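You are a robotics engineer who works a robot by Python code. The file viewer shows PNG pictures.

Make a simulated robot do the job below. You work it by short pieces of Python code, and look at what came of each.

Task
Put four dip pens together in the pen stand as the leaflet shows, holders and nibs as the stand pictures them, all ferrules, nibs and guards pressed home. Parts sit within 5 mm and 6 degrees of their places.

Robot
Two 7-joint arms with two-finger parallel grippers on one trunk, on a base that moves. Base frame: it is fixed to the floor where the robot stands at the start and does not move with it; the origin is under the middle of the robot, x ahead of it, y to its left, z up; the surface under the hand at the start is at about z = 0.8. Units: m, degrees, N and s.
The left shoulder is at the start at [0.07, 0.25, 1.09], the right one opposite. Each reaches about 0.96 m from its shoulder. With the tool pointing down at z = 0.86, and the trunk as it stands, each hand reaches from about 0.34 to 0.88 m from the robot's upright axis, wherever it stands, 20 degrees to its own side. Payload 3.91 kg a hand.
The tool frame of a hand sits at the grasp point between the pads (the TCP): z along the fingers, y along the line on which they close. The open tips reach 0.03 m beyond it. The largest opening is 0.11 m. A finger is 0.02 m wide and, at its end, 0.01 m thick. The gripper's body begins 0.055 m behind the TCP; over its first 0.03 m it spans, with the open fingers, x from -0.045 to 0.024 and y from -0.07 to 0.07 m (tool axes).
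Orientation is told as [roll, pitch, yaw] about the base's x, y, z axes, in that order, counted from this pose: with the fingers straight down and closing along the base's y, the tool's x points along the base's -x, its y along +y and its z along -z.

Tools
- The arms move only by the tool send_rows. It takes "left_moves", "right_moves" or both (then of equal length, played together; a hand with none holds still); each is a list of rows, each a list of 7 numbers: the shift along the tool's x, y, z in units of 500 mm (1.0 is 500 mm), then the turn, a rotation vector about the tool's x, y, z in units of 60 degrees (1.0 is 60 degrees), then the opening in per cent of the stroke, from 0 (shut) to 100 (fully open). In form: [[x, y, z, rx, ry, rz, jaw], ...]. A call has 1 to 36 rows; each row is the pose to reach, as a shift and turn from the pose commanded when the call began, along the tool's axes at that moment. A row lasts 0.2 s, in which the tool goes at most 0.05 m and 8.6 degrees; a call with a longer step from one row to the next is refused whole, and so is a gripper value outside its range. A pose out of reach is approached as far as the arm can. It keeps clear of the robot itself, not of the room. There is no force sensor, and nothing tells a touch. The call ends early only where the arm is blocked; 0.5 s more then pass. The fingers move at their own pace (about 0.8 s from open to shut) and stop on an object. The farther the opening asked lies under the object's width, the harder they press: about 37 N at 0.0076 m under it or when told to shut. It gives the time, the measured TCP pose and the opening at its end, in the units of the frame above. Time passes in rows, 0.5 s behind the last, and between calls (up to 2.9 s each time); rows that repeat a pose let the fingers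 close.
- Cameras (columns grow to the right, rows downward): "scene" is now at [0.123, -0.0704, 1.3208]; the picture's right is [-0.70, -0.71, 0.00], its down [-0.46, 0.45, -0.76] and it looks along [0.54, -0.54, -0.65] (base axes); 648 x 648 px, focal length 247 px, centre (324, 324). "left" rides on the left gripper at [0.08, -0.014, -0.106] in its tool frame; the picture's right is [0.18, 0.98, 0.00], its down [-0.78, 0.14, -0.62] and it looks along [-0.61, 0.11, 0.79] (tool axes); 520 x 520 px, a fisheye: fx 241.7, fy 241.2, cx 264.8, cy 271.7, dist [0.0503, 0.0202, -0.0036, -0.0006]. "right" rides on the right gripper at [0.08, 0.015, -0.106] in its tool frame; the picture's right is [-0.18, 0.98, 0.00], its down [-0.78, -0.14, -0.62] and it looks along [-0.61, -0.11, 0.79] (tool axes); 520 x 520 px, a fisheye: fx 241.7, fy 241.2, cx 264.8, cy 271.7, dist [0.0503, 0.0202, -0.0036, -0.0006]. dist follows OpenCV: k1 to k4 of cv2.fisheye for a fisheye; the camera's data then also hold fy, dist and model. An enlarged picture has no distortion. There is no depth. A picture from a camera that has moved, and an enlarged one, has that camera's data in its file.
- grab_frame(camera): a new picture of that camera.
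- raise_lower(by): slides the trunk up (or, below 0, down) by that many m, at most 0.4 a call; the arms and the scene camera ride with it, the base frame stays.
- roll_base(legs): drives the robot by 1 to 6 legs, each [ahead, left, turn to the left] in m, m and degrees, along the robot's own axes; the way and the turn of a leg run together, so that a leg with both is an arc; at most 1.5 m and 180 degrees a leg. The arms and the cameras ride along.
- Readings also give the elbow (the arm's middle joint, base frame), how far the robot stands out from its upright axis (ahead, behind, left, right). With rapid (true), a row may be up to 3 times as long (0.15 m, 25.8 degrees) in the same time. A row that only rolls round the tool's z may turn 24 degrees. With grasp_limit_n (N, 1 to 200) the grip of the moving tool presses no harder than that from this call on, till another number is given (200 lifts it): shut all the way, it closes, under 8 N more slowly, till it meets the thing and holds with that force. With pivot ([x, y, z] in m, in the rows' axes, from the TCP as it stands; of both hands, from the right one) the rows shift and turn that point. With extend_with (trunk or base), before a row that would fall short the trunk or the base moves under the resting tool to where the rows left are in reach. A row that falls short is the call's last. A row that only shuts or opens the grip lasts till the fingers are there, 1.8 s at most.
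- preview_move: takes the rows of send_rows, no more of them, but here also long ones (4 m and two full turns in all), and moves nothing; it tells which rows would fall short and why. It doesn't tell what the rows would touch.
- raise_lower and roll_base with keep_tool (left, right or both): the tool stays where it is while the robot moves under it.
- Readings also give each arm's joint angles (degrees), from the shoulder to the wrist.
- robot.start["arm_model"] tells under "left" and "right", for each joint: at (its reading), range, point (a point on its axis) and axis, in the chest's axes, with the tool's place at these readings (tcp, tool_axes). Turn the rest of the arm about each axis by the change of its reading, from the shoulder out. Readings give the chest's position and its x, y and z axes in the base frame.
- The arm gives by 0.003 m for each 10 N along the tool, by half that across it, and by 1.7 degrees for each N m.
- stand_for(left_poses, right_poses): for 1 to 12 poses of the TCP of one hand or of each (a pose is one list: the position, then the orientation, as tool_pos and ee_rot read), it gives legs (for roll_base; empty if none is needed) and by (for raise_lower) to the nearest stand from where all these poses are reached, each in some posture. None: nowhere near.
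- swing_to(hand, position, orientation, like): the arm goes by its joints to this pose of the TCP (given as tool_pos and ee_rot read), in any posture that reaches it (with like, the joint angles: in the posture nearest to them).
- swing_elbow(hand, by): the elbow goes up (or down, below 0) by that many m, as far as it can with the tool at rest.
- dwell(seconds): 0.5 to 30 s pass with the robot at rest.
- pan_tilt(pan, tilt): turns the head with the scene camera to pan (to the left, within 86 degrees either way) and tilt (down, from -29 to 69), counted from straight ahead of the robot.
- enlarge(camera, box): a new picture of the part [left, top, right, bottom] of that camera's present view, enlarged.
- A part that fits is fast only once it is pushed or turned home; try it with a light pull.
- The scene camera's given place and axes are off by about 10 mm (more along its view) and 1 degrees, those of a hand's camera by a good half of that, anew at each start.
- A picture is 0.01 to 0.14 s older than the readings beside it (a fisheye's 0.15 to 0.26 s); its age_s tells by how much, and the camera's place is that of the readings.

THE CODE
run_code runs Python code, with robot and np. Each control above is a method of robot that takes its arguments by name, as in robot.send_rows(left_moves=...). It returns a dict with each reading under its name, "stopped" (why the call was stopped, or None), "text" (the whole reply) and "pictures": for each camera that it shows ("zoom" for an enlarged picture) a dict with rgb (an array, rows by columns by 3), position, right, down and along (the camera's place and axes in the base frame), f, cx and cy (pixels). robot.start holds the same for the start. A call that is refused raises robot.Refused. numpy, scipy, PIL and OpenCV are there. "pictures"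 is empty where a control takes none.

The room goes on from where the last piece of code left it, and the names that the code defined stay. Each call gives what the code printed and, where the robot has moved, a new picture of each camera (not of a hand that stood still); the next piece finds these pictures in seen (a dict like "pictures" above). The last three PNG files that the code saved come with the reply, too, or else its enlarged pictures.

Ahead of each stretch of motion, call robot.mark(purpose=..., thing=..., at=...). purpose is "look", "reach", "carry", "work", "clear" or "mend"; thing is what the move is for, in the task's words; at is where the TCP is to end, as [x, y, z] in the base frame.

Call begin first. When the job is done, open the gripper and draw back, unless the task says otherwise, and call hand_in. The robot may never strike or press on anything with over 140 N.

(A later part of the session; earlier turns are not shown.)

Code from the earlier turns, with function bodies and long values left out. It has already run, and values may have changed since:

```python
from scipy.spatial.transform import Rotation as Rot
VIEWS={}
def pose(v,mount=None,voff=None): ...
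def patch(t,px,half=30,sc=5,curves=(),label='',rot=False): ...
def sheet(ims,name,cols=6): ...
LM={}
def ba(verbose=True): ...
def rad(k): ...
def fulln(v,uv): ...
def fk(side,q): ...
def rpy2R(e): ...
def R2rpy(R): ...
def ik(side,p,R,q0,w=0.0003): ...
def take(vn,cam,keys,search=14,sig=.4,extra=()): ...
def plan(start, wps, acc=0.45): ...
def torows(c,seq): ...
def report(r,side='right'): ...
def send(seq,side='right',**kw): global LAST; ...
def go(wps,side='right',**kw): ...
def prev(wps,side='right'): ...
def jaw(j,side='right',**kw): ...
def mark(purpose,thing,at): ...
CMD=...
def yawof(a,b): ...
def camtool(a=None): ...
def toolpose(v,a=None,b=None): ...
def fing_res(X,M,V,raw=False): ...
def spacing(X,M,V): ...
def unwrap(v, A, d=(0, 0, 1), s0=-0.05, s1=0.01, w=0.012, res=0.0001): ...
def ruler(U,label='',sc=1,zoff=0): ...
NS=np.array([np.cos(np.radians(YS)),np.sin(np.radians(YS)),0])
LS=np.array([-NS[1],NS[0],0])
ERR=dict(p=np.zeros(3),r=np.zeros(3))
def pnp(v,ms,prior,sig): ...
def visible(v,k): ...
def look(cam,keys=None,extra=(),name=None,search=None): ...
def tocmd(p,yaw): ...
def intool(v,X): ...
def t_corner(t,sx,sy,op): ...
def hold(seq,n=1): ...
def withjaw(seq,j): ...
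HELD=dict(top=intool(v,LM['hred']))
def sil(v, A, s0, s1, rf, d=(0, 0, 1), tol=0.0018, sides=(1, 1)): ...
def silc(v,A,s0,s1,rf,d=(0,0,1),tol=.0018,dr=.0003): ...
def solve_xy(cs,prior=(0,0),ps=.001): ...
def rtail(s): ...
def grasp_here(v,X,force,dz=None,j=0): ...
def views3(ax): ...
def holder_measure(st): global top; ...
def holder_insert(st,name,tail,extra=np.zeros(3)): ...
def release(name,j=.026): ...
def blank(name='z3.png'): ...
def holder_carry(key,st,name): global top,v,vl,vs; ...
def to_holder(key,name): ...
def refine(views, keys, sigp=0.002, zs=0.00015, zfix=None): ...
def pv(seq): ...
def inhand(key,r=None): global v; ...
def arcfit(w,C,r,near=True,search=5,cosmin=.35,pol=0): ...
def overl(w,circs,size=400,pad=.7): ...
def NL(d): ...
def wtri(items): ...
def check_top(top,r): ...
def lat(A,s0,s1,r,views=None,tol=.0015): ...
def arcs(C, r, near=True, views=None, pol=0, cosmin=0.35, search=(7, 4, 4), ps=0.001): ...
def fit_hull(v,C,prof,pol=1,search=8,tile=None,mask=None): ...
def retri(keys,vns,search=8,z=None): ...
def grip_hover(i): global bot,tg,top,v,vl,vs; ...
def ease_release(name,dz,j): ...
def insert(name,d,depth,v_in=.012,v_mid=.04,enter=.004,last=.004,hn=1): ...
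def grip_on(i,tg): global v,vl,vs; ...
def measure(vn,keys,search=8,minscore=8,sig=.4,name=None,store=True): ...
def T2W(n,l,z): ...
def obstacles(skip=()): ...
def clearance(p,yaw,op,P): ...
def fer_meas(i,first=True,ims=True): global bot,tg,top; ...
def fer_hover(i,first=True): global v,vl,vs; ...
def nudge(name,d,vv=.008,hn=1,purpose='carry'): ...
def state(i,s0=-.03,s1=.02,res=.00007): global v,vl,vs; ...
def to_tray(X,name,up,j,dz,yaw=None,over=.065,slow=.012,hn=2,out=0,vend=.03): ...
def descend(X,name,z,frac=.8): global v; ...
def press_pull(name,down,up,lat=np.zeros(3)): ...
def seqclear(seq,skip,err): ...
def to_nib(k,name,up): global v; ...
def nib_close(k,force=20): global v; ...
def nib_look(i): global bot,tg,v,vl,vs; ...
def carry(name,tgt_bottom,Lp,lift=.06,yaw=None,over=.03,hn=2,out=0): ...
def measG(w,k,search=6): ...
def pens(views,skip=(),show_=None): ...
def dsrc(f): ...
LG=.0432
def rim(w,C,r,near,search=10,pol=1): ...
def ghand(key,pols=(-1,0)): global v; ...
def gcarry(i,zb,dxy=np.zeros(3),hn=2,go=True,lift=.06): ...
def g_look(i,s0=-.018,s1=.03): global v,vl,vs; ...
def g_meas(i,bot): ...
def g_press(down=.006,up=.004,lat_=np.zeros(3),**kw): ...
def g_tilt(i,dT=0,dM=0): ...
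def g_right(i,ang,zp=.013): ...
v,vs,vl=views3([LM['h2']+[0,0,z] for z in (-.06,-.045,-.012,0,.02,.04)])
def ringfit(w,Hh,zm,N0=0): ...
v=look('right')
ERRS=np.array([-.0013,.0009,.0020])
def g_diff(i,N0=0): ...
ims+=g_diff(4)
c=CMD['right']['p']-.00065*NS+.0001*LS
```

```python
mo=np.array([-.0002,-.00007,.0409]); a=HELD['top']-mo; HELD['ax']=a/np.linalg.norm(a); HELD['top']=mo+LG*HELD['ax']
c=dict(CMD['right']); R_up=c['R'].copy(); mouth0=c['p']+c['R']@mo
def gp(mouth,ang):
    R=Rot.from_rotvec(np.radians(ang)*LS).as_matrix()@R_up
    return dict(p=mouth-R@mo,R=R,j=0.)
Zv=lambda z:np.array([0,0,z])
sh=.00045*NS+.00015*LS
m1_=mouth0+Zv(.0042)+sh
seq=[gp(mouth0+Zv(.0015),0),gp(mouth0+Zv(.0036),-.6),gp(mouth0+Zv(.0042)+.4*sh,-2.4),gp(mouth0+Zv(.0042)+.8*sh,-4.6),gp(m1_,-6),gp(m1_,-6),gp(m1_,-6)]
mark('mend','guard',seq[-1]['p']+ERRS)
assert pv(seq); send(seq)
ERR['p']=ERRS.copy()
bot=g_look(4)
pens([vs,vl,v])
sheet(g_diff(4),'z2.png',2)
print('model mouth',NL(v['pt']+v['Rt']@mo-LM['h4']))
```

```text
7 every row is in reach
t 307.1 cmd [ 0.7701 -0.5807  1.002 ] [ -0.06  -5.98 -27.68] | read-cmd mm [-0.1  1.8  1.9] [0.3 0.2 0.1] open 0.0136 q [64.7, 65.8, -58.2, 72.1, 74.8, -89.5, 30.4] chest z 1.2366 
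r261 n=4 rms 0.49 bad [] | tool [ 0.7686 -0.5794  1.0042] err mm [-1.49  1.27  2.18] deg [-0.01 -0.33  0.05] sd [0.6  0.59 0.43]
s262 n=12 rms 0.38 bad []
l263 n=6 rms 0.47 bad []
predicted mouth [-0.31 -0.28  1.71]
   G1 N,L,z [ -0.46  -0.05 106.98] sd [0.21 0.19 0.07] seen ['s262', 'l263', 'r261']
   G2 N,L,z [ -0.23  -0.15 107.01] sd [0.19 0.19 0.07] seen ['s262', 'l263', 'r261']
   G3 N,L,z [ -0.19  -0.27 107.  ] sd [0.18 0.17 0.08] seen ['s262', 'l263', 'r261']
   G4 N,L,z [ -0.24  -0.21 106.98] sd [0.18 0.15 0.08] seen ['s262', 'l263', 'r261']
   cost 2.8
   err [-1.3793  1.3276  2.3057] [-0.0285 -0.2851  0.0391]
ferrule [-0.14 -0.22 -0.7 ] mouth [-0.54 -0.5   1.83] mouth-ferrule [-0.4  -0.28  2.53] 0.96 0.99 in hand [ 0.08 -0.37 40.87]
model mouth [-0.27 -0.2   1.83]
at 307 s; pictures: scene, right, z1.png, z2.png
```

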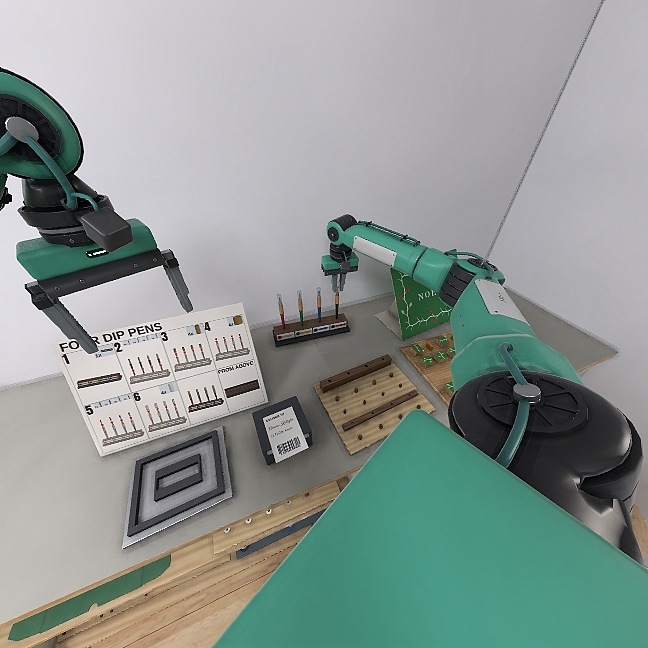

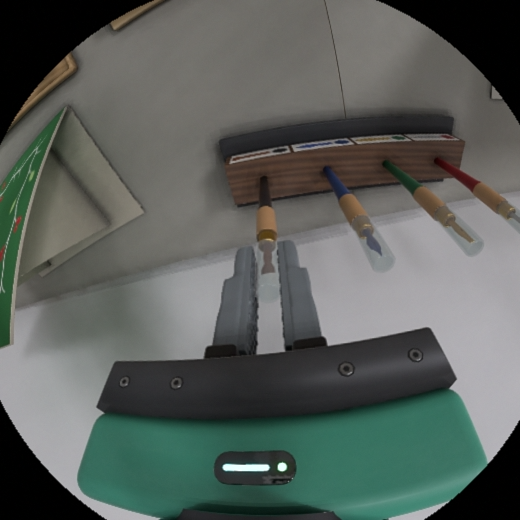

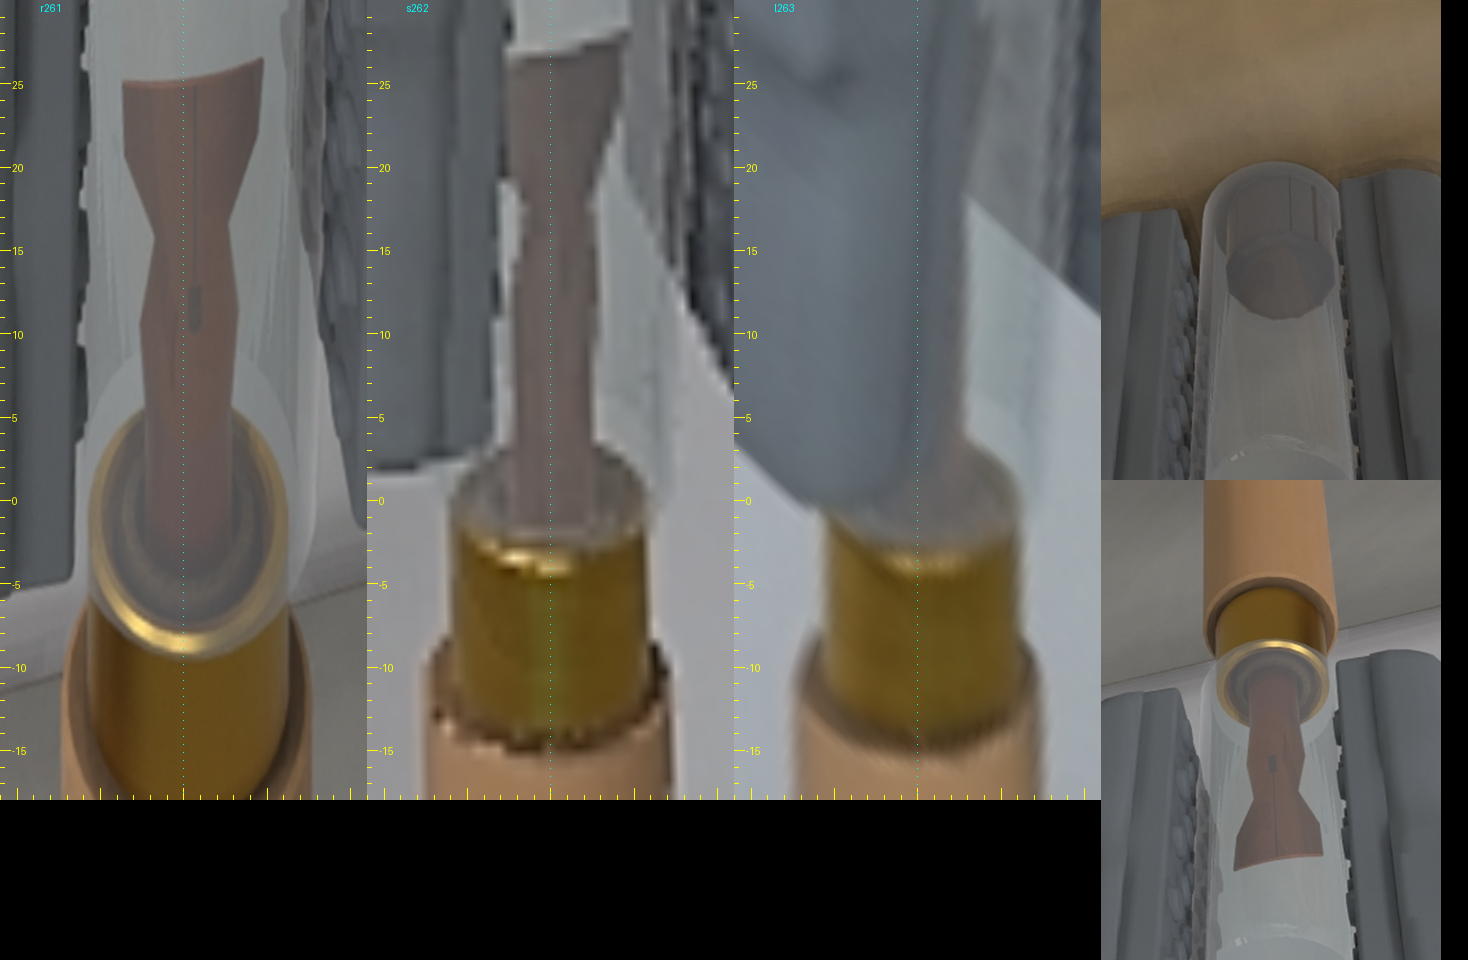

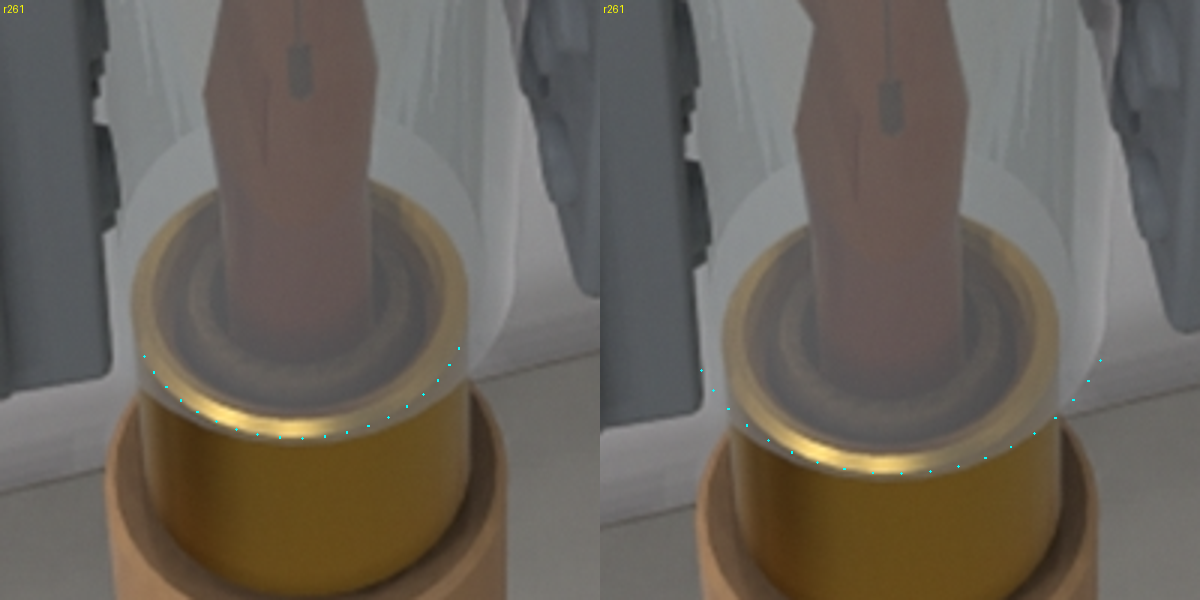

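```python
m2_=m1_-.00012*NS-Zv(.0052)
mark('mend','guard',gp(m2_,-6)['p']+ERRS)
seq=[gp(m1_+(m2_-m1_)*u,-6) for u in (.25,.55,.8,1,1,1)]
send(seq)
bot=g_look(4)
pens([vs,vl,v])
print('model mouth',NL(v['pt']+v['Rt']@mo-LM['h4']))
```

```text
t 308.4 cmd [ 0.77   -0.5806  0.9968] [ -0.06  -5.98 -27.68] | read-cmd mm [0.8 1.7 4.1] [ 0.3 -0.   0.1] open 0.0136 q [64.3, 65.8, -58.2, 72.1, 74.7, -89.1, 30.5] chest z 1.2364 
r264 n=4 rms 0.37 bad [] | tool [ 0.7685 -0.5791  1.001 ] err mm [-1.51  1.55  4.18] deg [ 0.03 -0.33  0.08] sd [0.57 0.5  0.43]
s265 n=12 rms 0.45 bad []
l266 n=6 rms 0.33 bad []
predicted mouth [-0.6  -0.01 -1.5 ]
   G1 N,L,z [ -0.45  -0.08 106.97] sd [0.21 0.19 0.08] seen ['s265', 'l266', 'r264']
   G2 N,L,z [ -0.18  -0.15 107.02] sd [0.18 0.18 0.07] seen ['s265', 'l266', 'r264']
   G3 N,L,z [ -0.14  -0.26 107.  ] sd [0.18 0.17 0.07] seen ['s265', 'l266', 'r264']
   G4 N,L,z [ -0.22  -0.1  106.97] sd [0.18 0.14 0.08] seen ['s265', 'l266', 'r264']
   cost 2.9
   err [-1.562   1.8432  4.5542] [-0.0672 -0.3113  0.0589]
model mouth [-0.76  0.16 -1.12]
at 308 s; pictures: scene, z1.png
```

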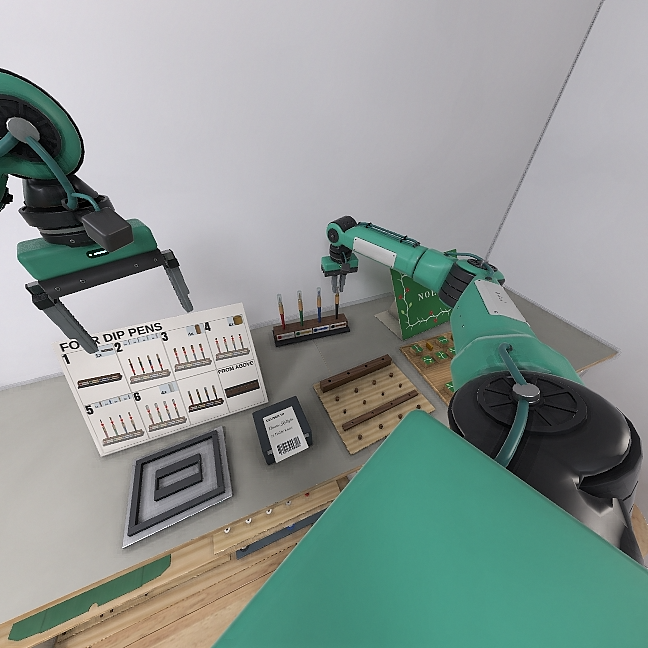

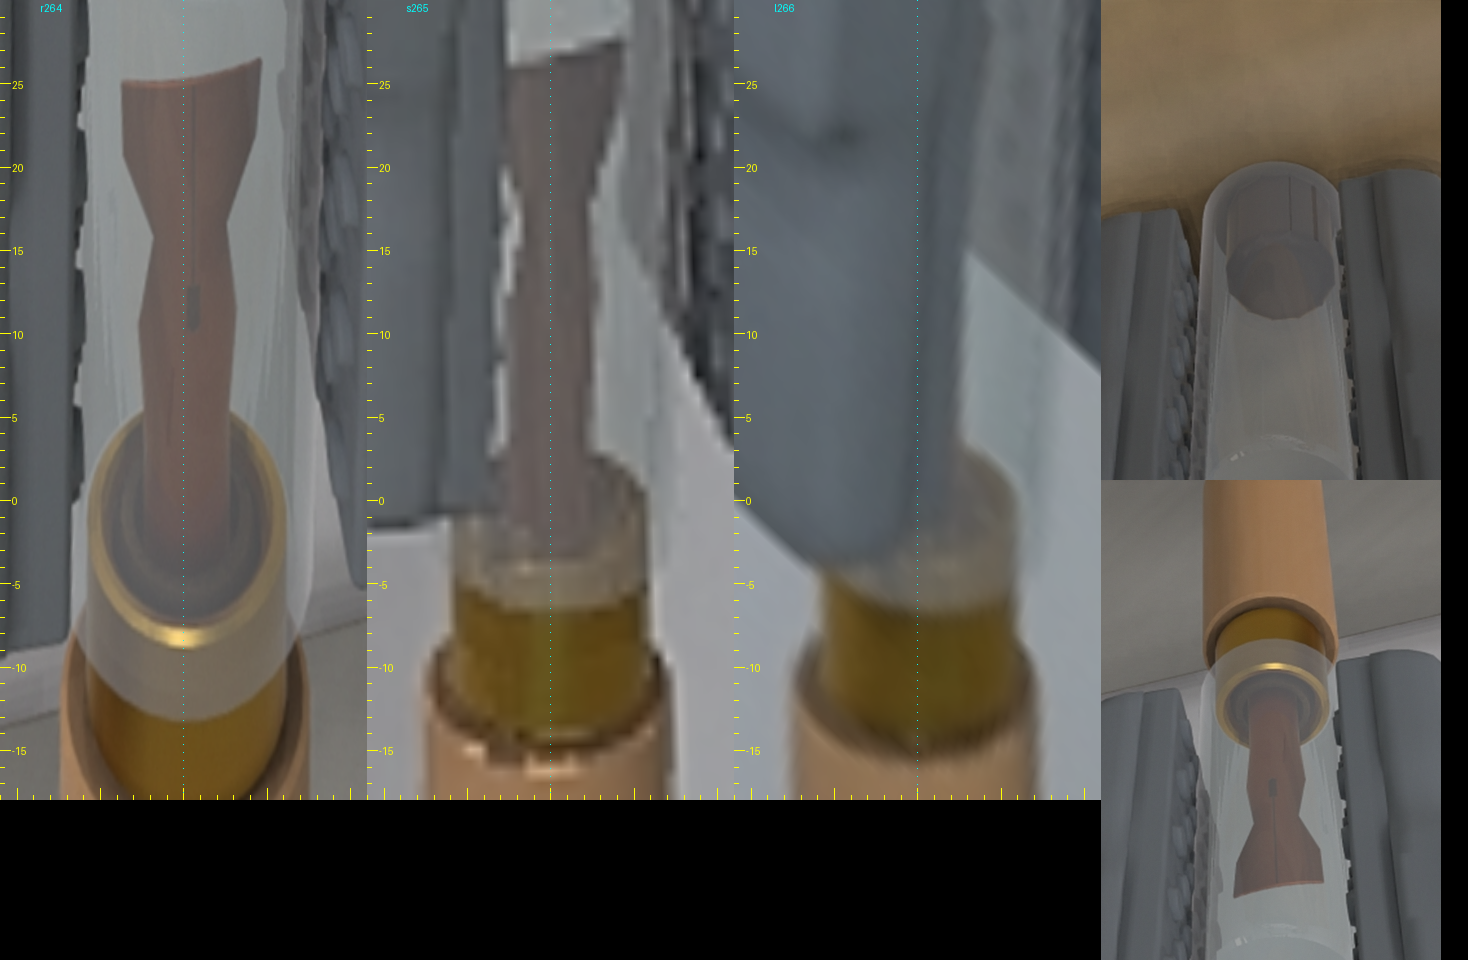

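```python
m3_=m2_+.0012*NS+Zv(.0027)
mark('mend','guard',gp(m3_,-6)['p']+ERRS)
seq=[gp(m2_+.0012*NS*a+Zv(.0027*b),-6) for a,b in ((.2,.5),(.7,.85),(1,1),(1,1),(1,1))]
send(seq)
ERR['p']=ERRS.copy()
bot=g_look(4)
pens([vs,vl,v])
sheet(g_diff(4,.0003),'z2.png',2)
print('model mouth',NL(v['pt']+v['Rt']@mo-LM['h4']))
```

```text
t 309.5 cmd [ 0.771  -0.5812  0.9995] [ -0.06  -5.98 -27.68] | read-cmd mm [0.3 2.2 1.9] [0.3 0.2 0.1] open 0.0136 q [64.5, 65.6, -58.1, 71.7, 74.7, -89.4, 30.2] chest z 1.2361 
r267 n=4 rms 0.43 bad [] | tool [ 0.7694 -0.5799  1.0014] err mm [-1.66  1.27  1.89] deg [ 0.07 -0.31  0.12] sd [0.57 0.53 0.42]
s268 n=12 rms 0.46 bad []
l269 n=6 rms 0.49 bad []
predicted mouth [ 0.57 -0.3  -1.09]
   G1 N,L,z [ -0.5   -0.05 106.98] sd [0.21 0.19 0.07] seen ['s268', 'l269', 'r267']
   G2 N,L,z [ -0.25  -0.17 107.  ] sd [0.19 0.19 0.07] seen ['s268', 'l269', 'r267']
   G3 N,L,z [ -0.19  -0.28 107.  ] sd [0.18 0.17 0.07] seen ['s268', 'l269', 'r267']
   G4 N,L,z [ -0.03  -0.16 106.99] sd [0.18 0.15 0.08] seen ['s268', 'l269', 'r267']
   cost 3.0
   err [-1.52    1.4628  2.2404] [ 0.0077 -0.2333  0.0946]
ferrule [ 0.19 -0.12 -0.7 ] mouth [ 0.14 -0.09 -0.74] mouth-ferrule [-0.05  0.03 -0.04] 0.22 0.62 in hand [ 0.24 -0.03 40.85]
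model mouth [ 0.58 -0.13 -0.74]
at 310 s; pictures: scene, z1.png, z2.png
```

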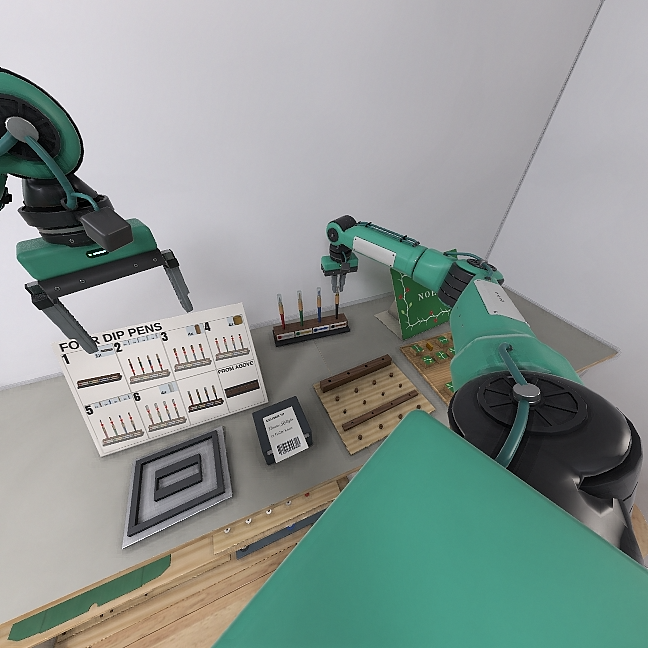

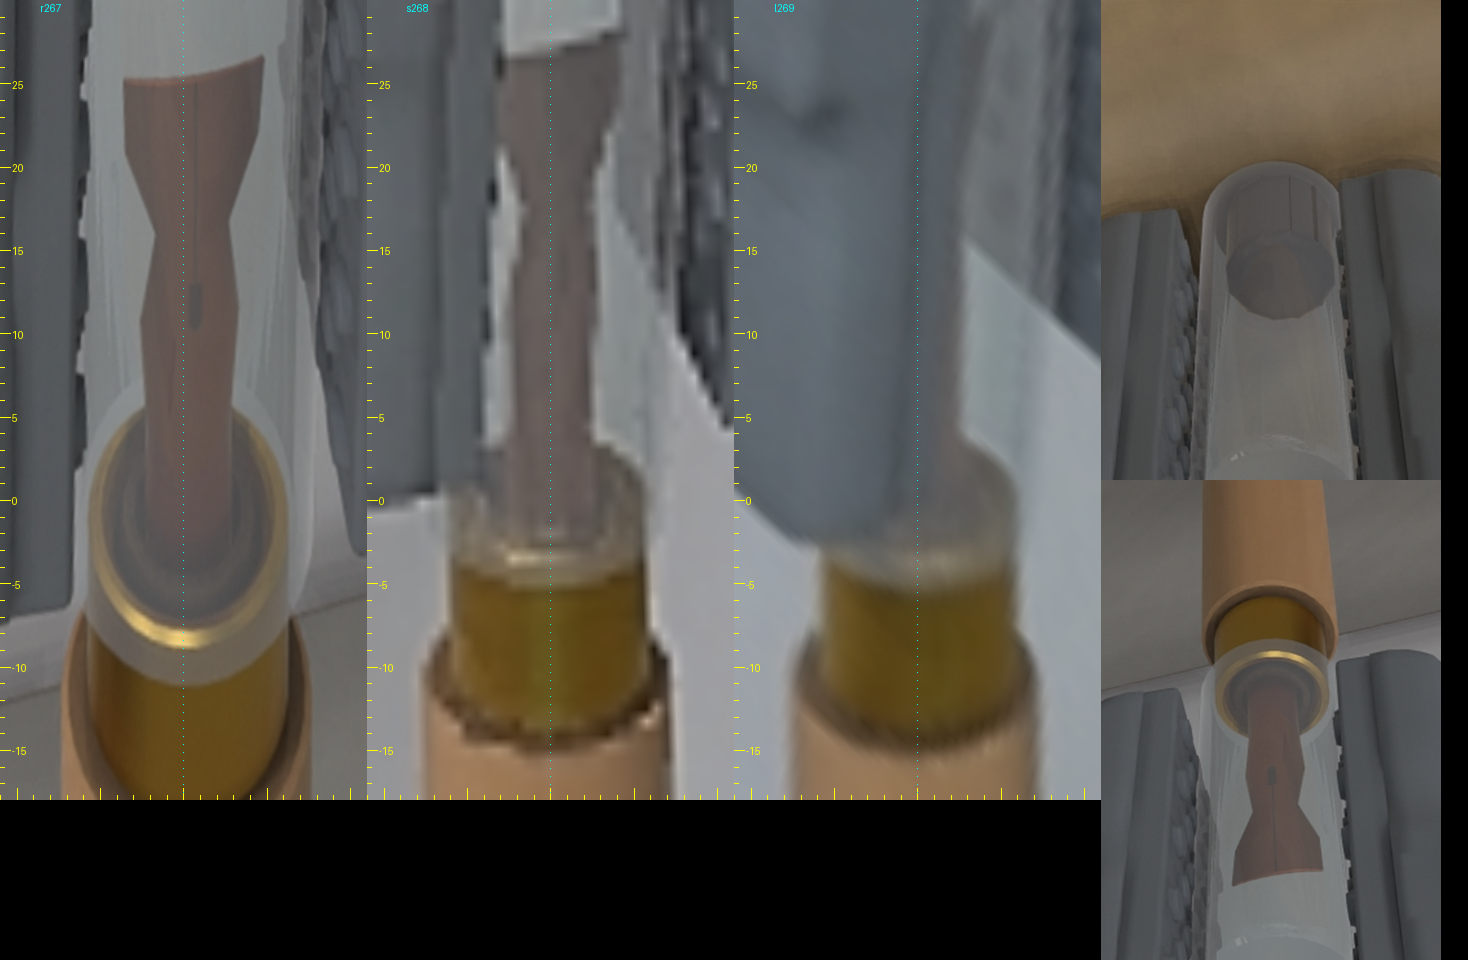

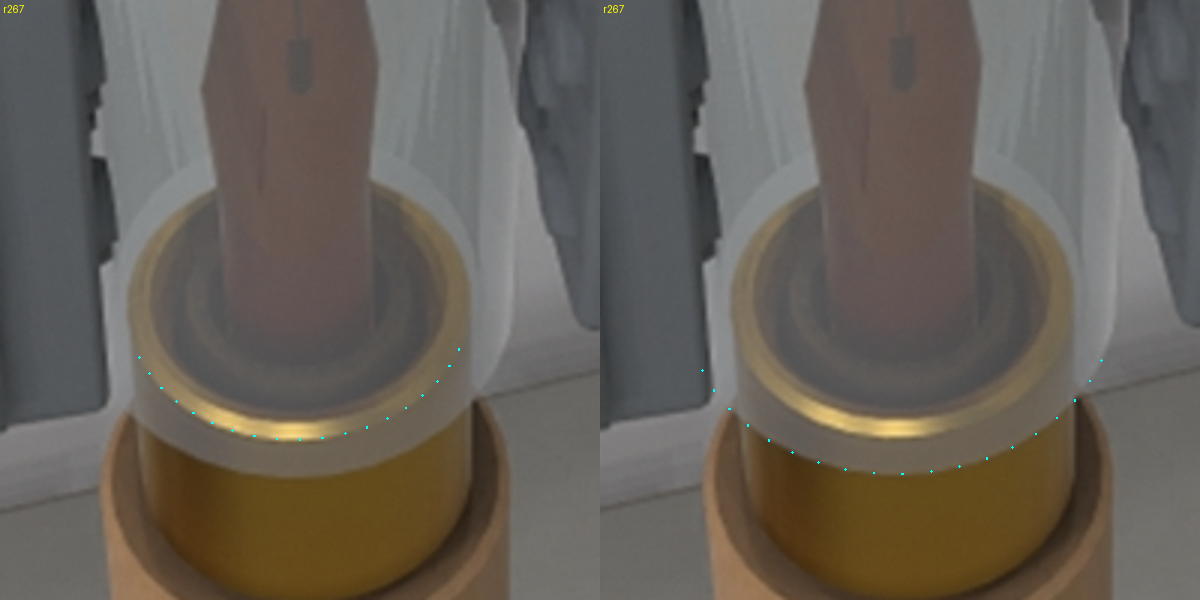

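```python
m4_=m3_+.0002*NS-Zv(.005)
mark('mend','guard',gp(m4_,-4)['p']+ERRS)
seq=[gp(m3_+.0003*NS-Zv(.0007),-6),gp(m3_+.0004*NS-Zv(.002),-6),gp(m3_+.0004*NS-Zv(.0036),-5.3),gp(m4_,-4),gp(m4_,-4)]
send(seq)
bot=g_look(4)
pens([vs,vl,v])
print('model mouth',NL(v['pt']+v['Rt']@mo-LM['h4']))
```

```text
t 310.6 cmd [ 0.7725 -0.5819  0.9946] [ -0.06  -3.98 -27.68] | read-cmd mm [0.1 2.3 2.6] [-0.1 -0.1  0.1] open 0.0136 q [64.8, 64.6, -58.4, 69.9, 74.8, -90.6, 29.4] chest z 1.2362 
r270 n=4 rms 0.20 bad [] | tool [ 0.7716 -0.5815  0.9969] err mm [-0.86  0.39  2.27] deg [-0.17 -0.27  0.04] sd [0.59 0.54 0.4 ]
s271 n=12 rms 0.44 bad []
l272 n=6 rms 0.31 bad []
predicted mouth [ 1.95 -0.88 -5.72]
   G1 N,L,z [ -0.31  -0.09 106.97] sd [0.22 0.2  0.08] seen ['s271', 'l272', 'r270']
   G2 N,L,z [ -0.11  -0.2  106.99] sd [0.19 0.19 0.07] seen ['s271', 'l272', 'r270']
   G3 N,L,z [ -0.05  -0.28 107.  ] sd [0.18 0.17 0.07] seen ['s271', 'l272', 'r270']
   G4 N,L,z [  0.1   -0.35 106.99] sd [0.18 0.14 0.08] seen ['s271', 'l272', 'r270']
   cost 4.3
   err [-1.7473  1.1596  2.8155] [-0.4234 -0.5362  0.016 ]
model mouth [ 1.06 -0.68 -5.15]
at 311 s; pictures: scene, right, z1.png
```

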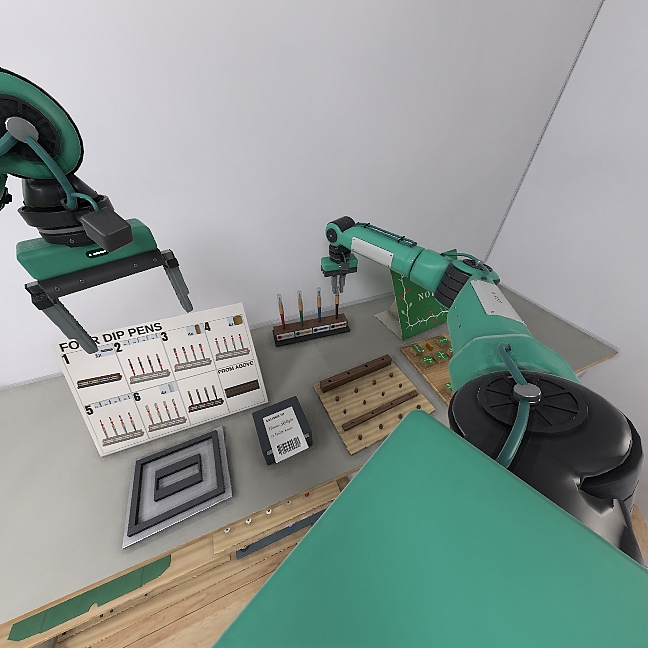

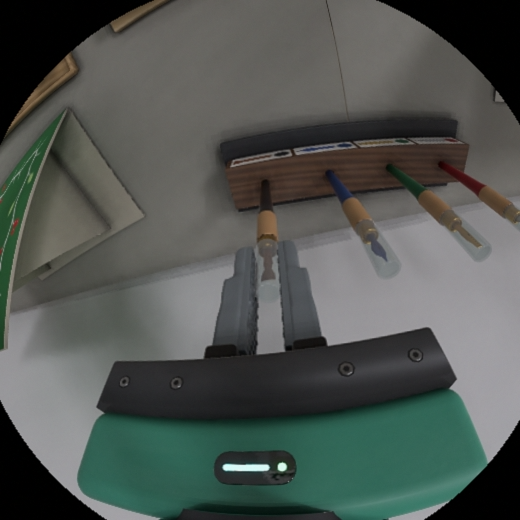

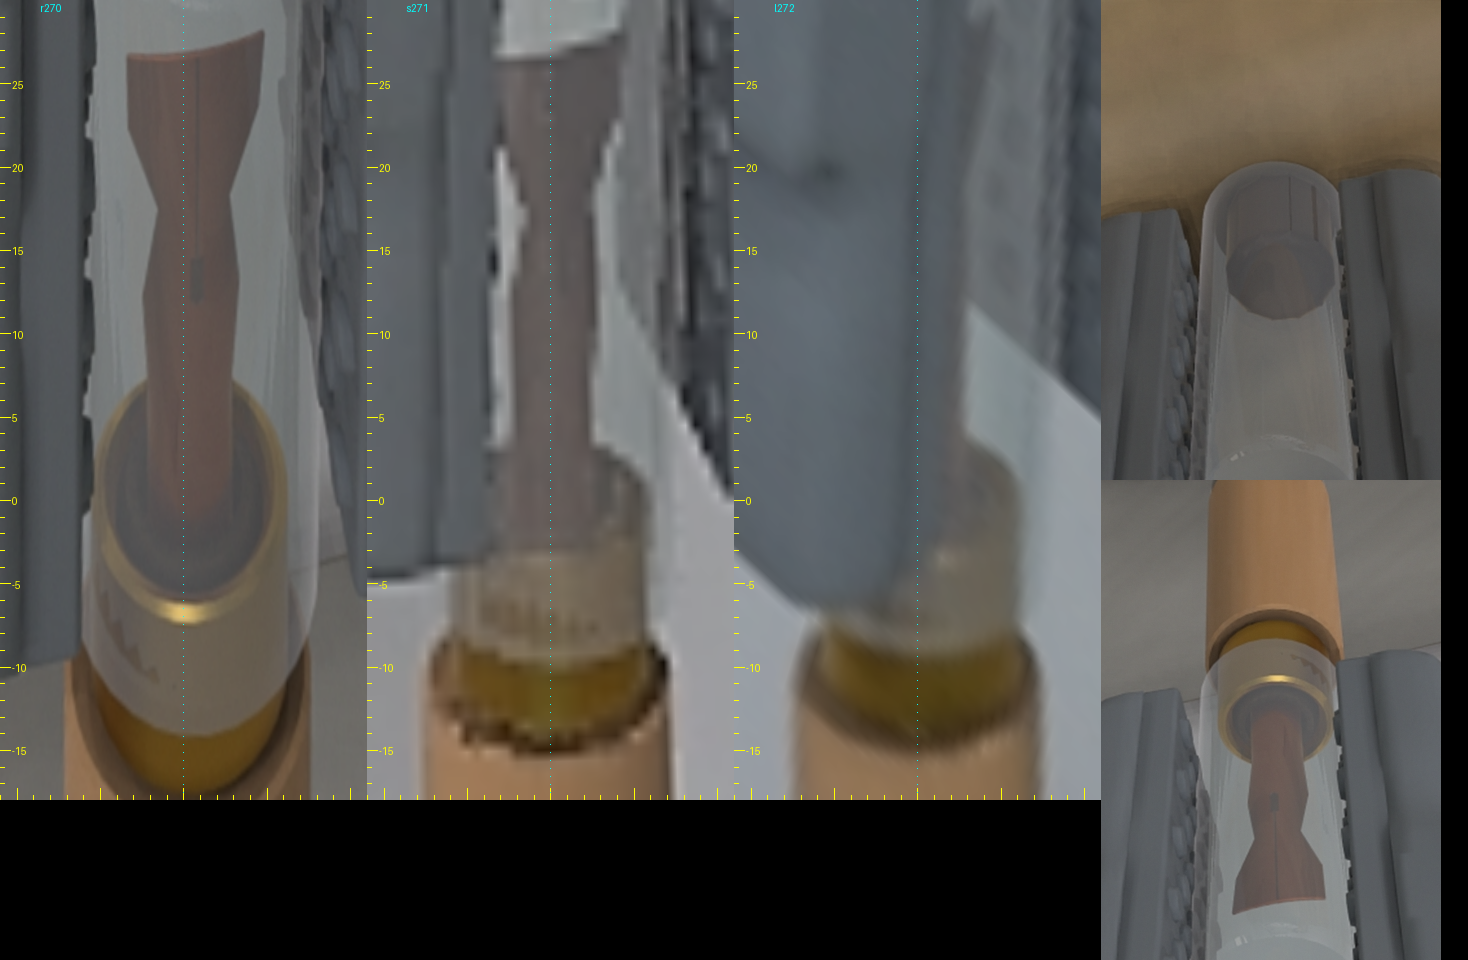

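```python
d=-.0008*NS+.0003*LS-Zv(.0052)
m5_=m4_+d
mark('work','guard',gp(m5_,-.7)['p']+ERRS-Zv(.0057))
s0=[gp(m4_+d*u,-4+3.3*w) for u,w in ((.2,.3),(.6,.75),(1,1))]
cc=s0[-1]['p']
s1=hold(plan(s0[-1],[dict(p=cc-Zv(.0057),v=.012)]),2)
s2=hold(plan(s1[-1],[dict(p=cc+Zv(.0037),v=.02)]),1)
send(s0+s1+s2)
state(4,s0=-.055,s1=.042,res=.0001)
```

```text
t 313.2 cmd [ 0.774  -0.5824  0.9932] [ -0.07  -0.68 -27.68] | read-cmd mm [0.2 1.4 1.5] [-0.1 -0.   0.1] open 0.0136 q [65.8, 62.6, -58.4, 66.2, 75.4, -93.7, 27.5] chest z 1.2361 
r273 n=4 rms 0.33 bad [] | tool [ 0.7722 -0.5807  0.9942] err mm [-1.82  1.68  1.  ] deg [-0.38 -0.48  0.09] sd [0.58 0.51 0.44]
s274 n=12 rms 0.38 bad []
l275 n=6 rms 0.32 bad []
held top (if not slipped) [-0.36  0.16 34.71]
at 313 s; pictures: scene, right, z1.png
```

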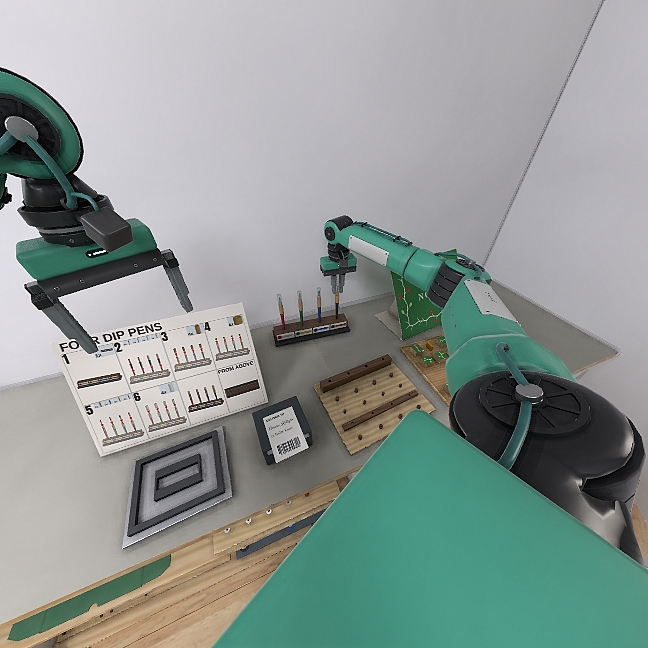

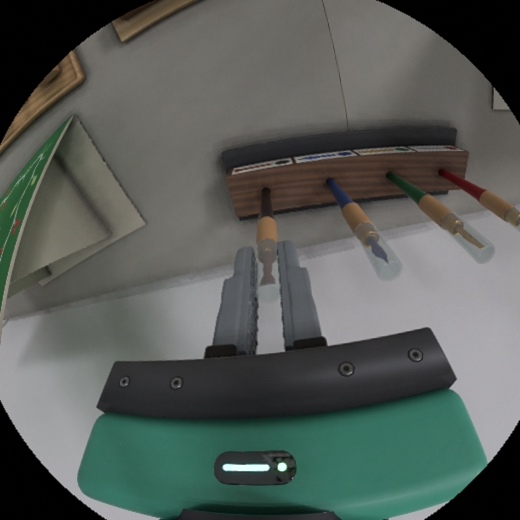

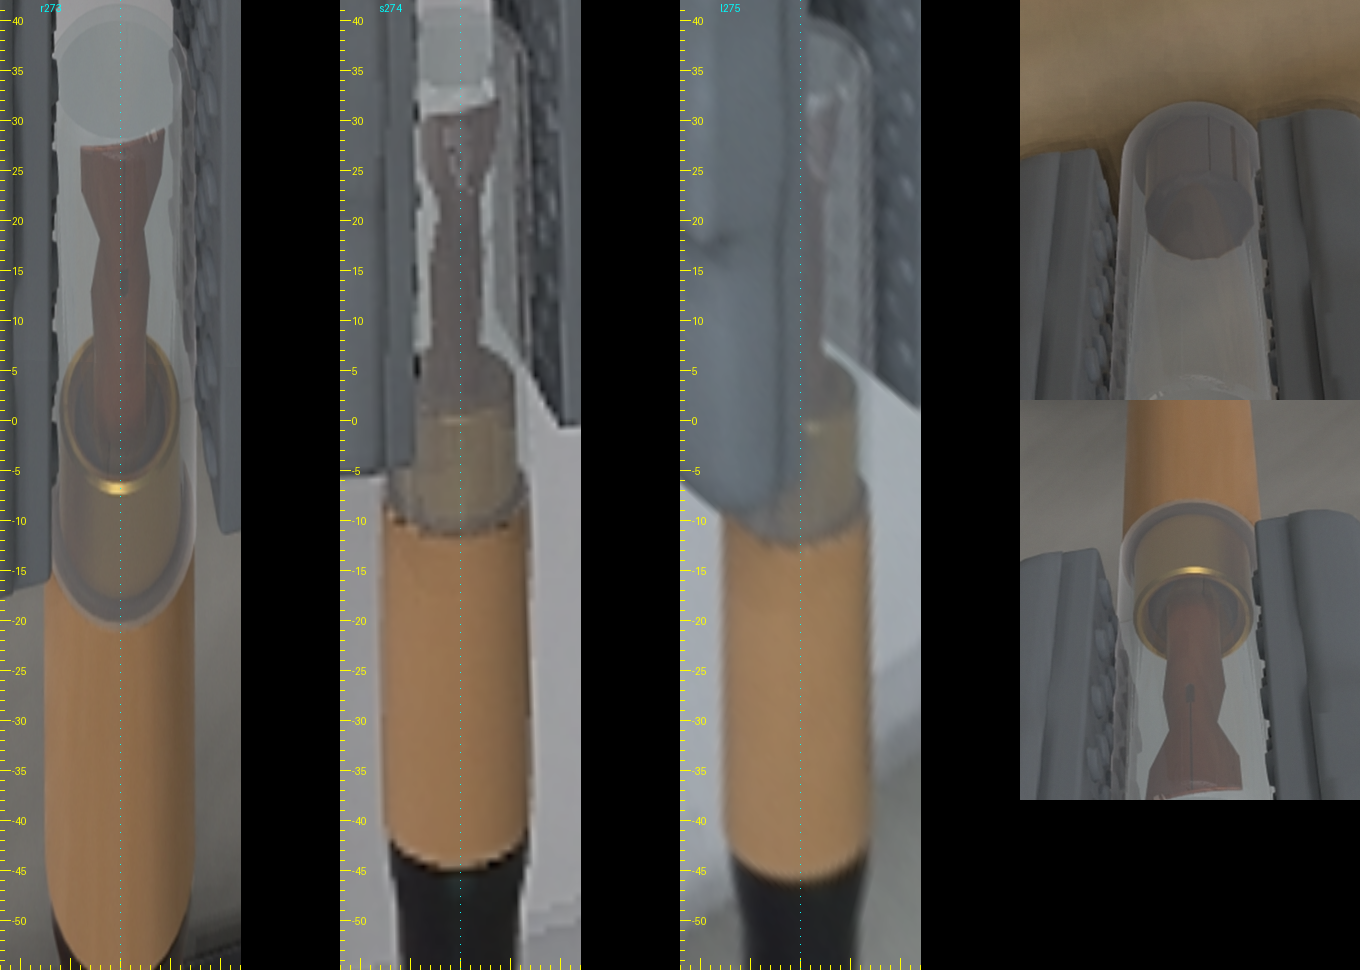

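```python
ease_release('guard',.0042,.028)
ex=[LM['h%d'%i]+[0,0,z] for i in (1,2,3,4) for z in (-.045,-.012,.01,.034)]
v=look('right',extra=ex); vs=look('scene',extra=ex); vl=look('left',extra=ex)
pens([vs,vl,v])
VV={w['name']:w for w in (VIEWS.values() if isinstance(VIEWS,dict) else VIEWS)}
sheet([ruler(unwrap(w,LM['h%d'%i],s0=-.018,s1=.040,w=.010,res=.0001),w['name']+' %d'%i) for w in (VV['s195'],vs,VV['l196'],vl) for i in (1,2,3,4)],'z1.png',8)
sheet([ruler(unwrap(v,LM['h%d'%i],s0=-.03,s1=.042,w=.012,res=.00008),v['name']+' %d'%i) for i in (1,2,3,4)],'z2.png',4)
```

```text
t 314.3 cmd [ 0.774  -0.5824  0.989 ] [ -0.07  -0.68 -27.68] | read-cmd mm [1.1 1.  1.7] [-0.1 -0.   0.1] open 0.0288 q [65.4, 62.6, -58.3, 66.0, 75.5, -93.2, 27.4] chest z 1.2362 
r276 n=4 rms 0.31 bad [] | tool [ 0.7717 -0.5813  0.9912] err mm [-2.34  1.13  2.17] deg [-0.35 -0.5   0.11] sd [0.58 0.5  0.42]
s277 n=12 rms 0.34 bad []
l278 n=6 rms 0.29 bad []
   G1 N,L,z [ -0.49  -0.06 106.97] sd [0.21 0.19 0.07] seen ['s277', 'l278', 'r276']
   G2 N,L,z [ -0.25  -0.13 107.  ] sd [0.19 0.19 0.07] seen ['s277', 'l278', 'r276']
   G3 N,L,z [ -0.23  -0.26 107.01] sd [0.17 0.17 0.07] seen ['s277', 'l278', 'r276']
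   G4 N,L,z [ -0.42  -0.3  106.98] sd [0.18 0.14 0.08] seen ['s277', 'l278', 'r276']
   cost 2.3
   err [-2.1522  1.1898  2.4832] [-0.3734 -0.4046  0.0917]
at 314 s; pictures: scene, right, z1.png, z2.png
```

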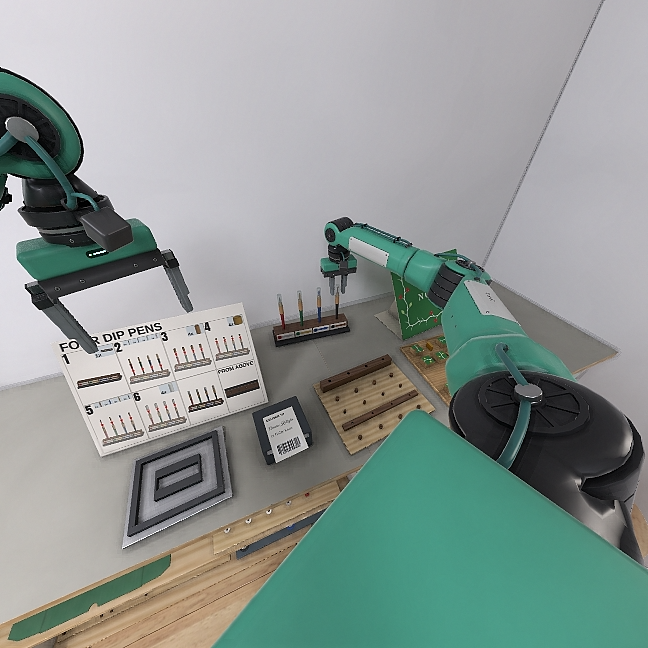

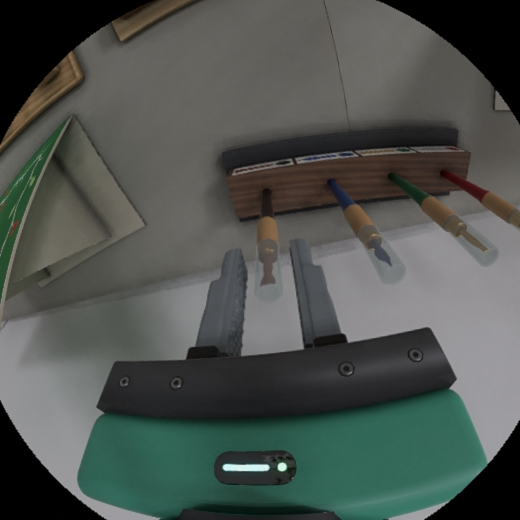

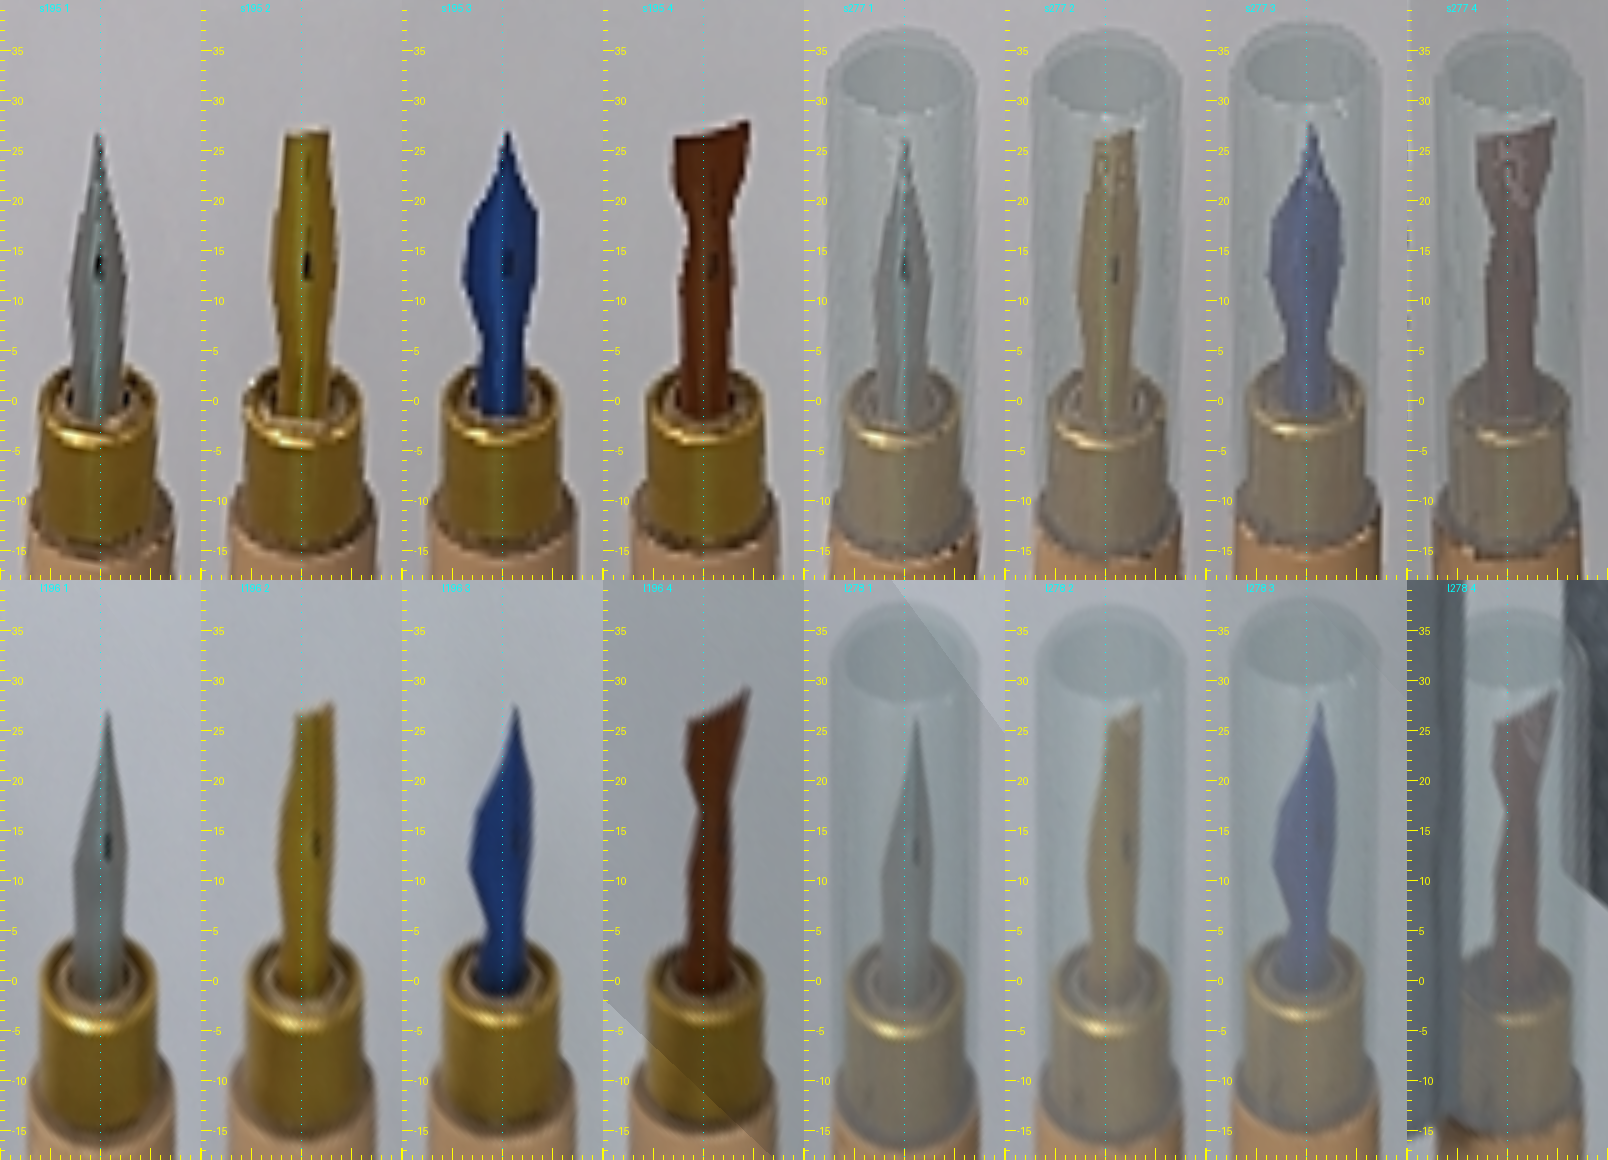

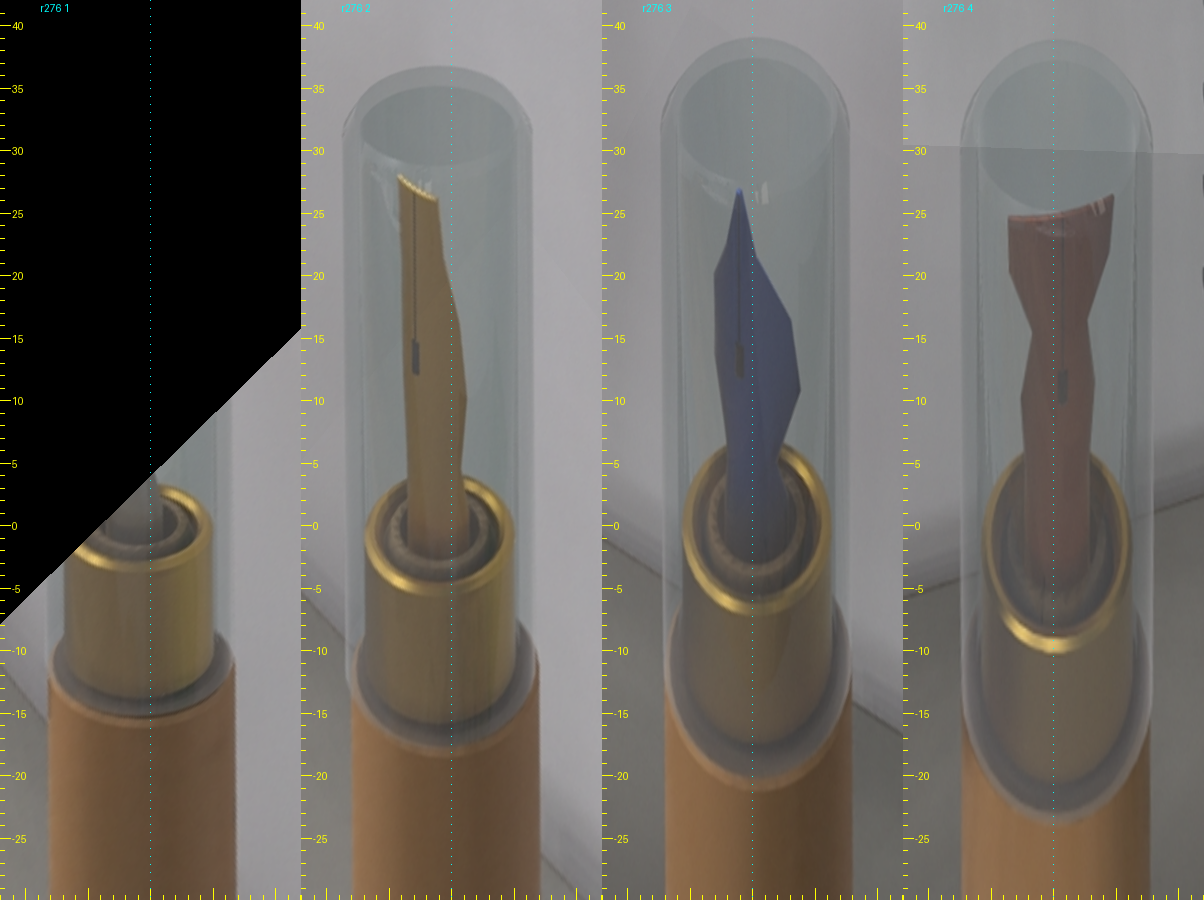

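```python
dsrc(unwrap)
items=[('r197',1),('r209',1),('r218',2),('r230',2),('r276',2),('r236',3),('r276',3),('r276',4)]
ims=[]
for nm,i in items:
    w=VV[nm]; U=unwrap(w,LM['h%d'%i],s0=.004,s1=.031,w=.0065,res=.00004)
    U=np.array(U); 
    o=pose(w)[0]; d=LM['h%d'%i]-o
    print(nm,i,'az',round(np.degrees(np.arctan2(d@LS,d@NS)),1),'hor',round(np.hypot(*d[:2]),4),'dz',round(-d[2],4))
    f=U.astype(float); lo,hi=np.percentile(f,1),np.percentile(f,99.5)
    ims.append(ruler(np.clip((f-lo)/(hi-lo)*255,0,255).astype(np.uint8) if False else unwrap(w,LM['h%d'%i],s0=.004,s1=.031,w=.0065,res=.00004),nm+' %d'%i))
sheet(ims,'z1.png',4)
```

```text
unwrap (v, A, d=(0, 0, 1), s0=-0.05, s1=0.01, w=0.012, res=0.0001) 
 pose v call1 unpack_sequence =>o, R np array|self d float call2 =>d, d np linalg norm|self d call1 /= =>d np cross|self A, o - d call2 =>e, e np linalg norm|self e call1 /= =>e 
 np arange|self s1, s0 res unary_negative call3 =>s np arange|self w unary_negative w 1e-09 + res call3 =>u, A s None None sli2 None None tup3 [] d * + u None None None sli2 None tup3 [] e * + =>G 
 nproj v, G reshape|self -1 3 call2 call2 =>n np zeros|self len n call1 3 tup2 np float32 call2 =>out np zeros|self len n call1 call1 =>best 
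 v 'tiles' [] get_iter for_iter:to L3 =>t 
 n2t t n call2 =>uv t 'rgb' [] shape 0 [] =>N uv min|self 1 call1 1 compare_op:> uv max|self 1 call1 N 1 - compare_op:< & best t 'f' [] compare_op:< & =>k 
 k any|self call0 to_bool pop_jump_if_true:to L2 jump_backward:to L1 samp t 'rgb' [] astype|self np float32 call1 uv k [] call2 out k => t 'f' [] best k => jump_backward:to L1 
 end_for pop_top 
 out reshape|self len s call1 len u call1 3 call3 s, u e tup4 return_value
Traceback (most recent call last):
  File "code153", line 6, in <module>
    U=np.array(U);
ValueError: setting an array element with a sequence. The requested array has an inhomogeneous shape after 1 dimensions. The detected shape was (4,) + inhomogeneous part.
at 314 s; pictures: none, as the robot has not moved
```

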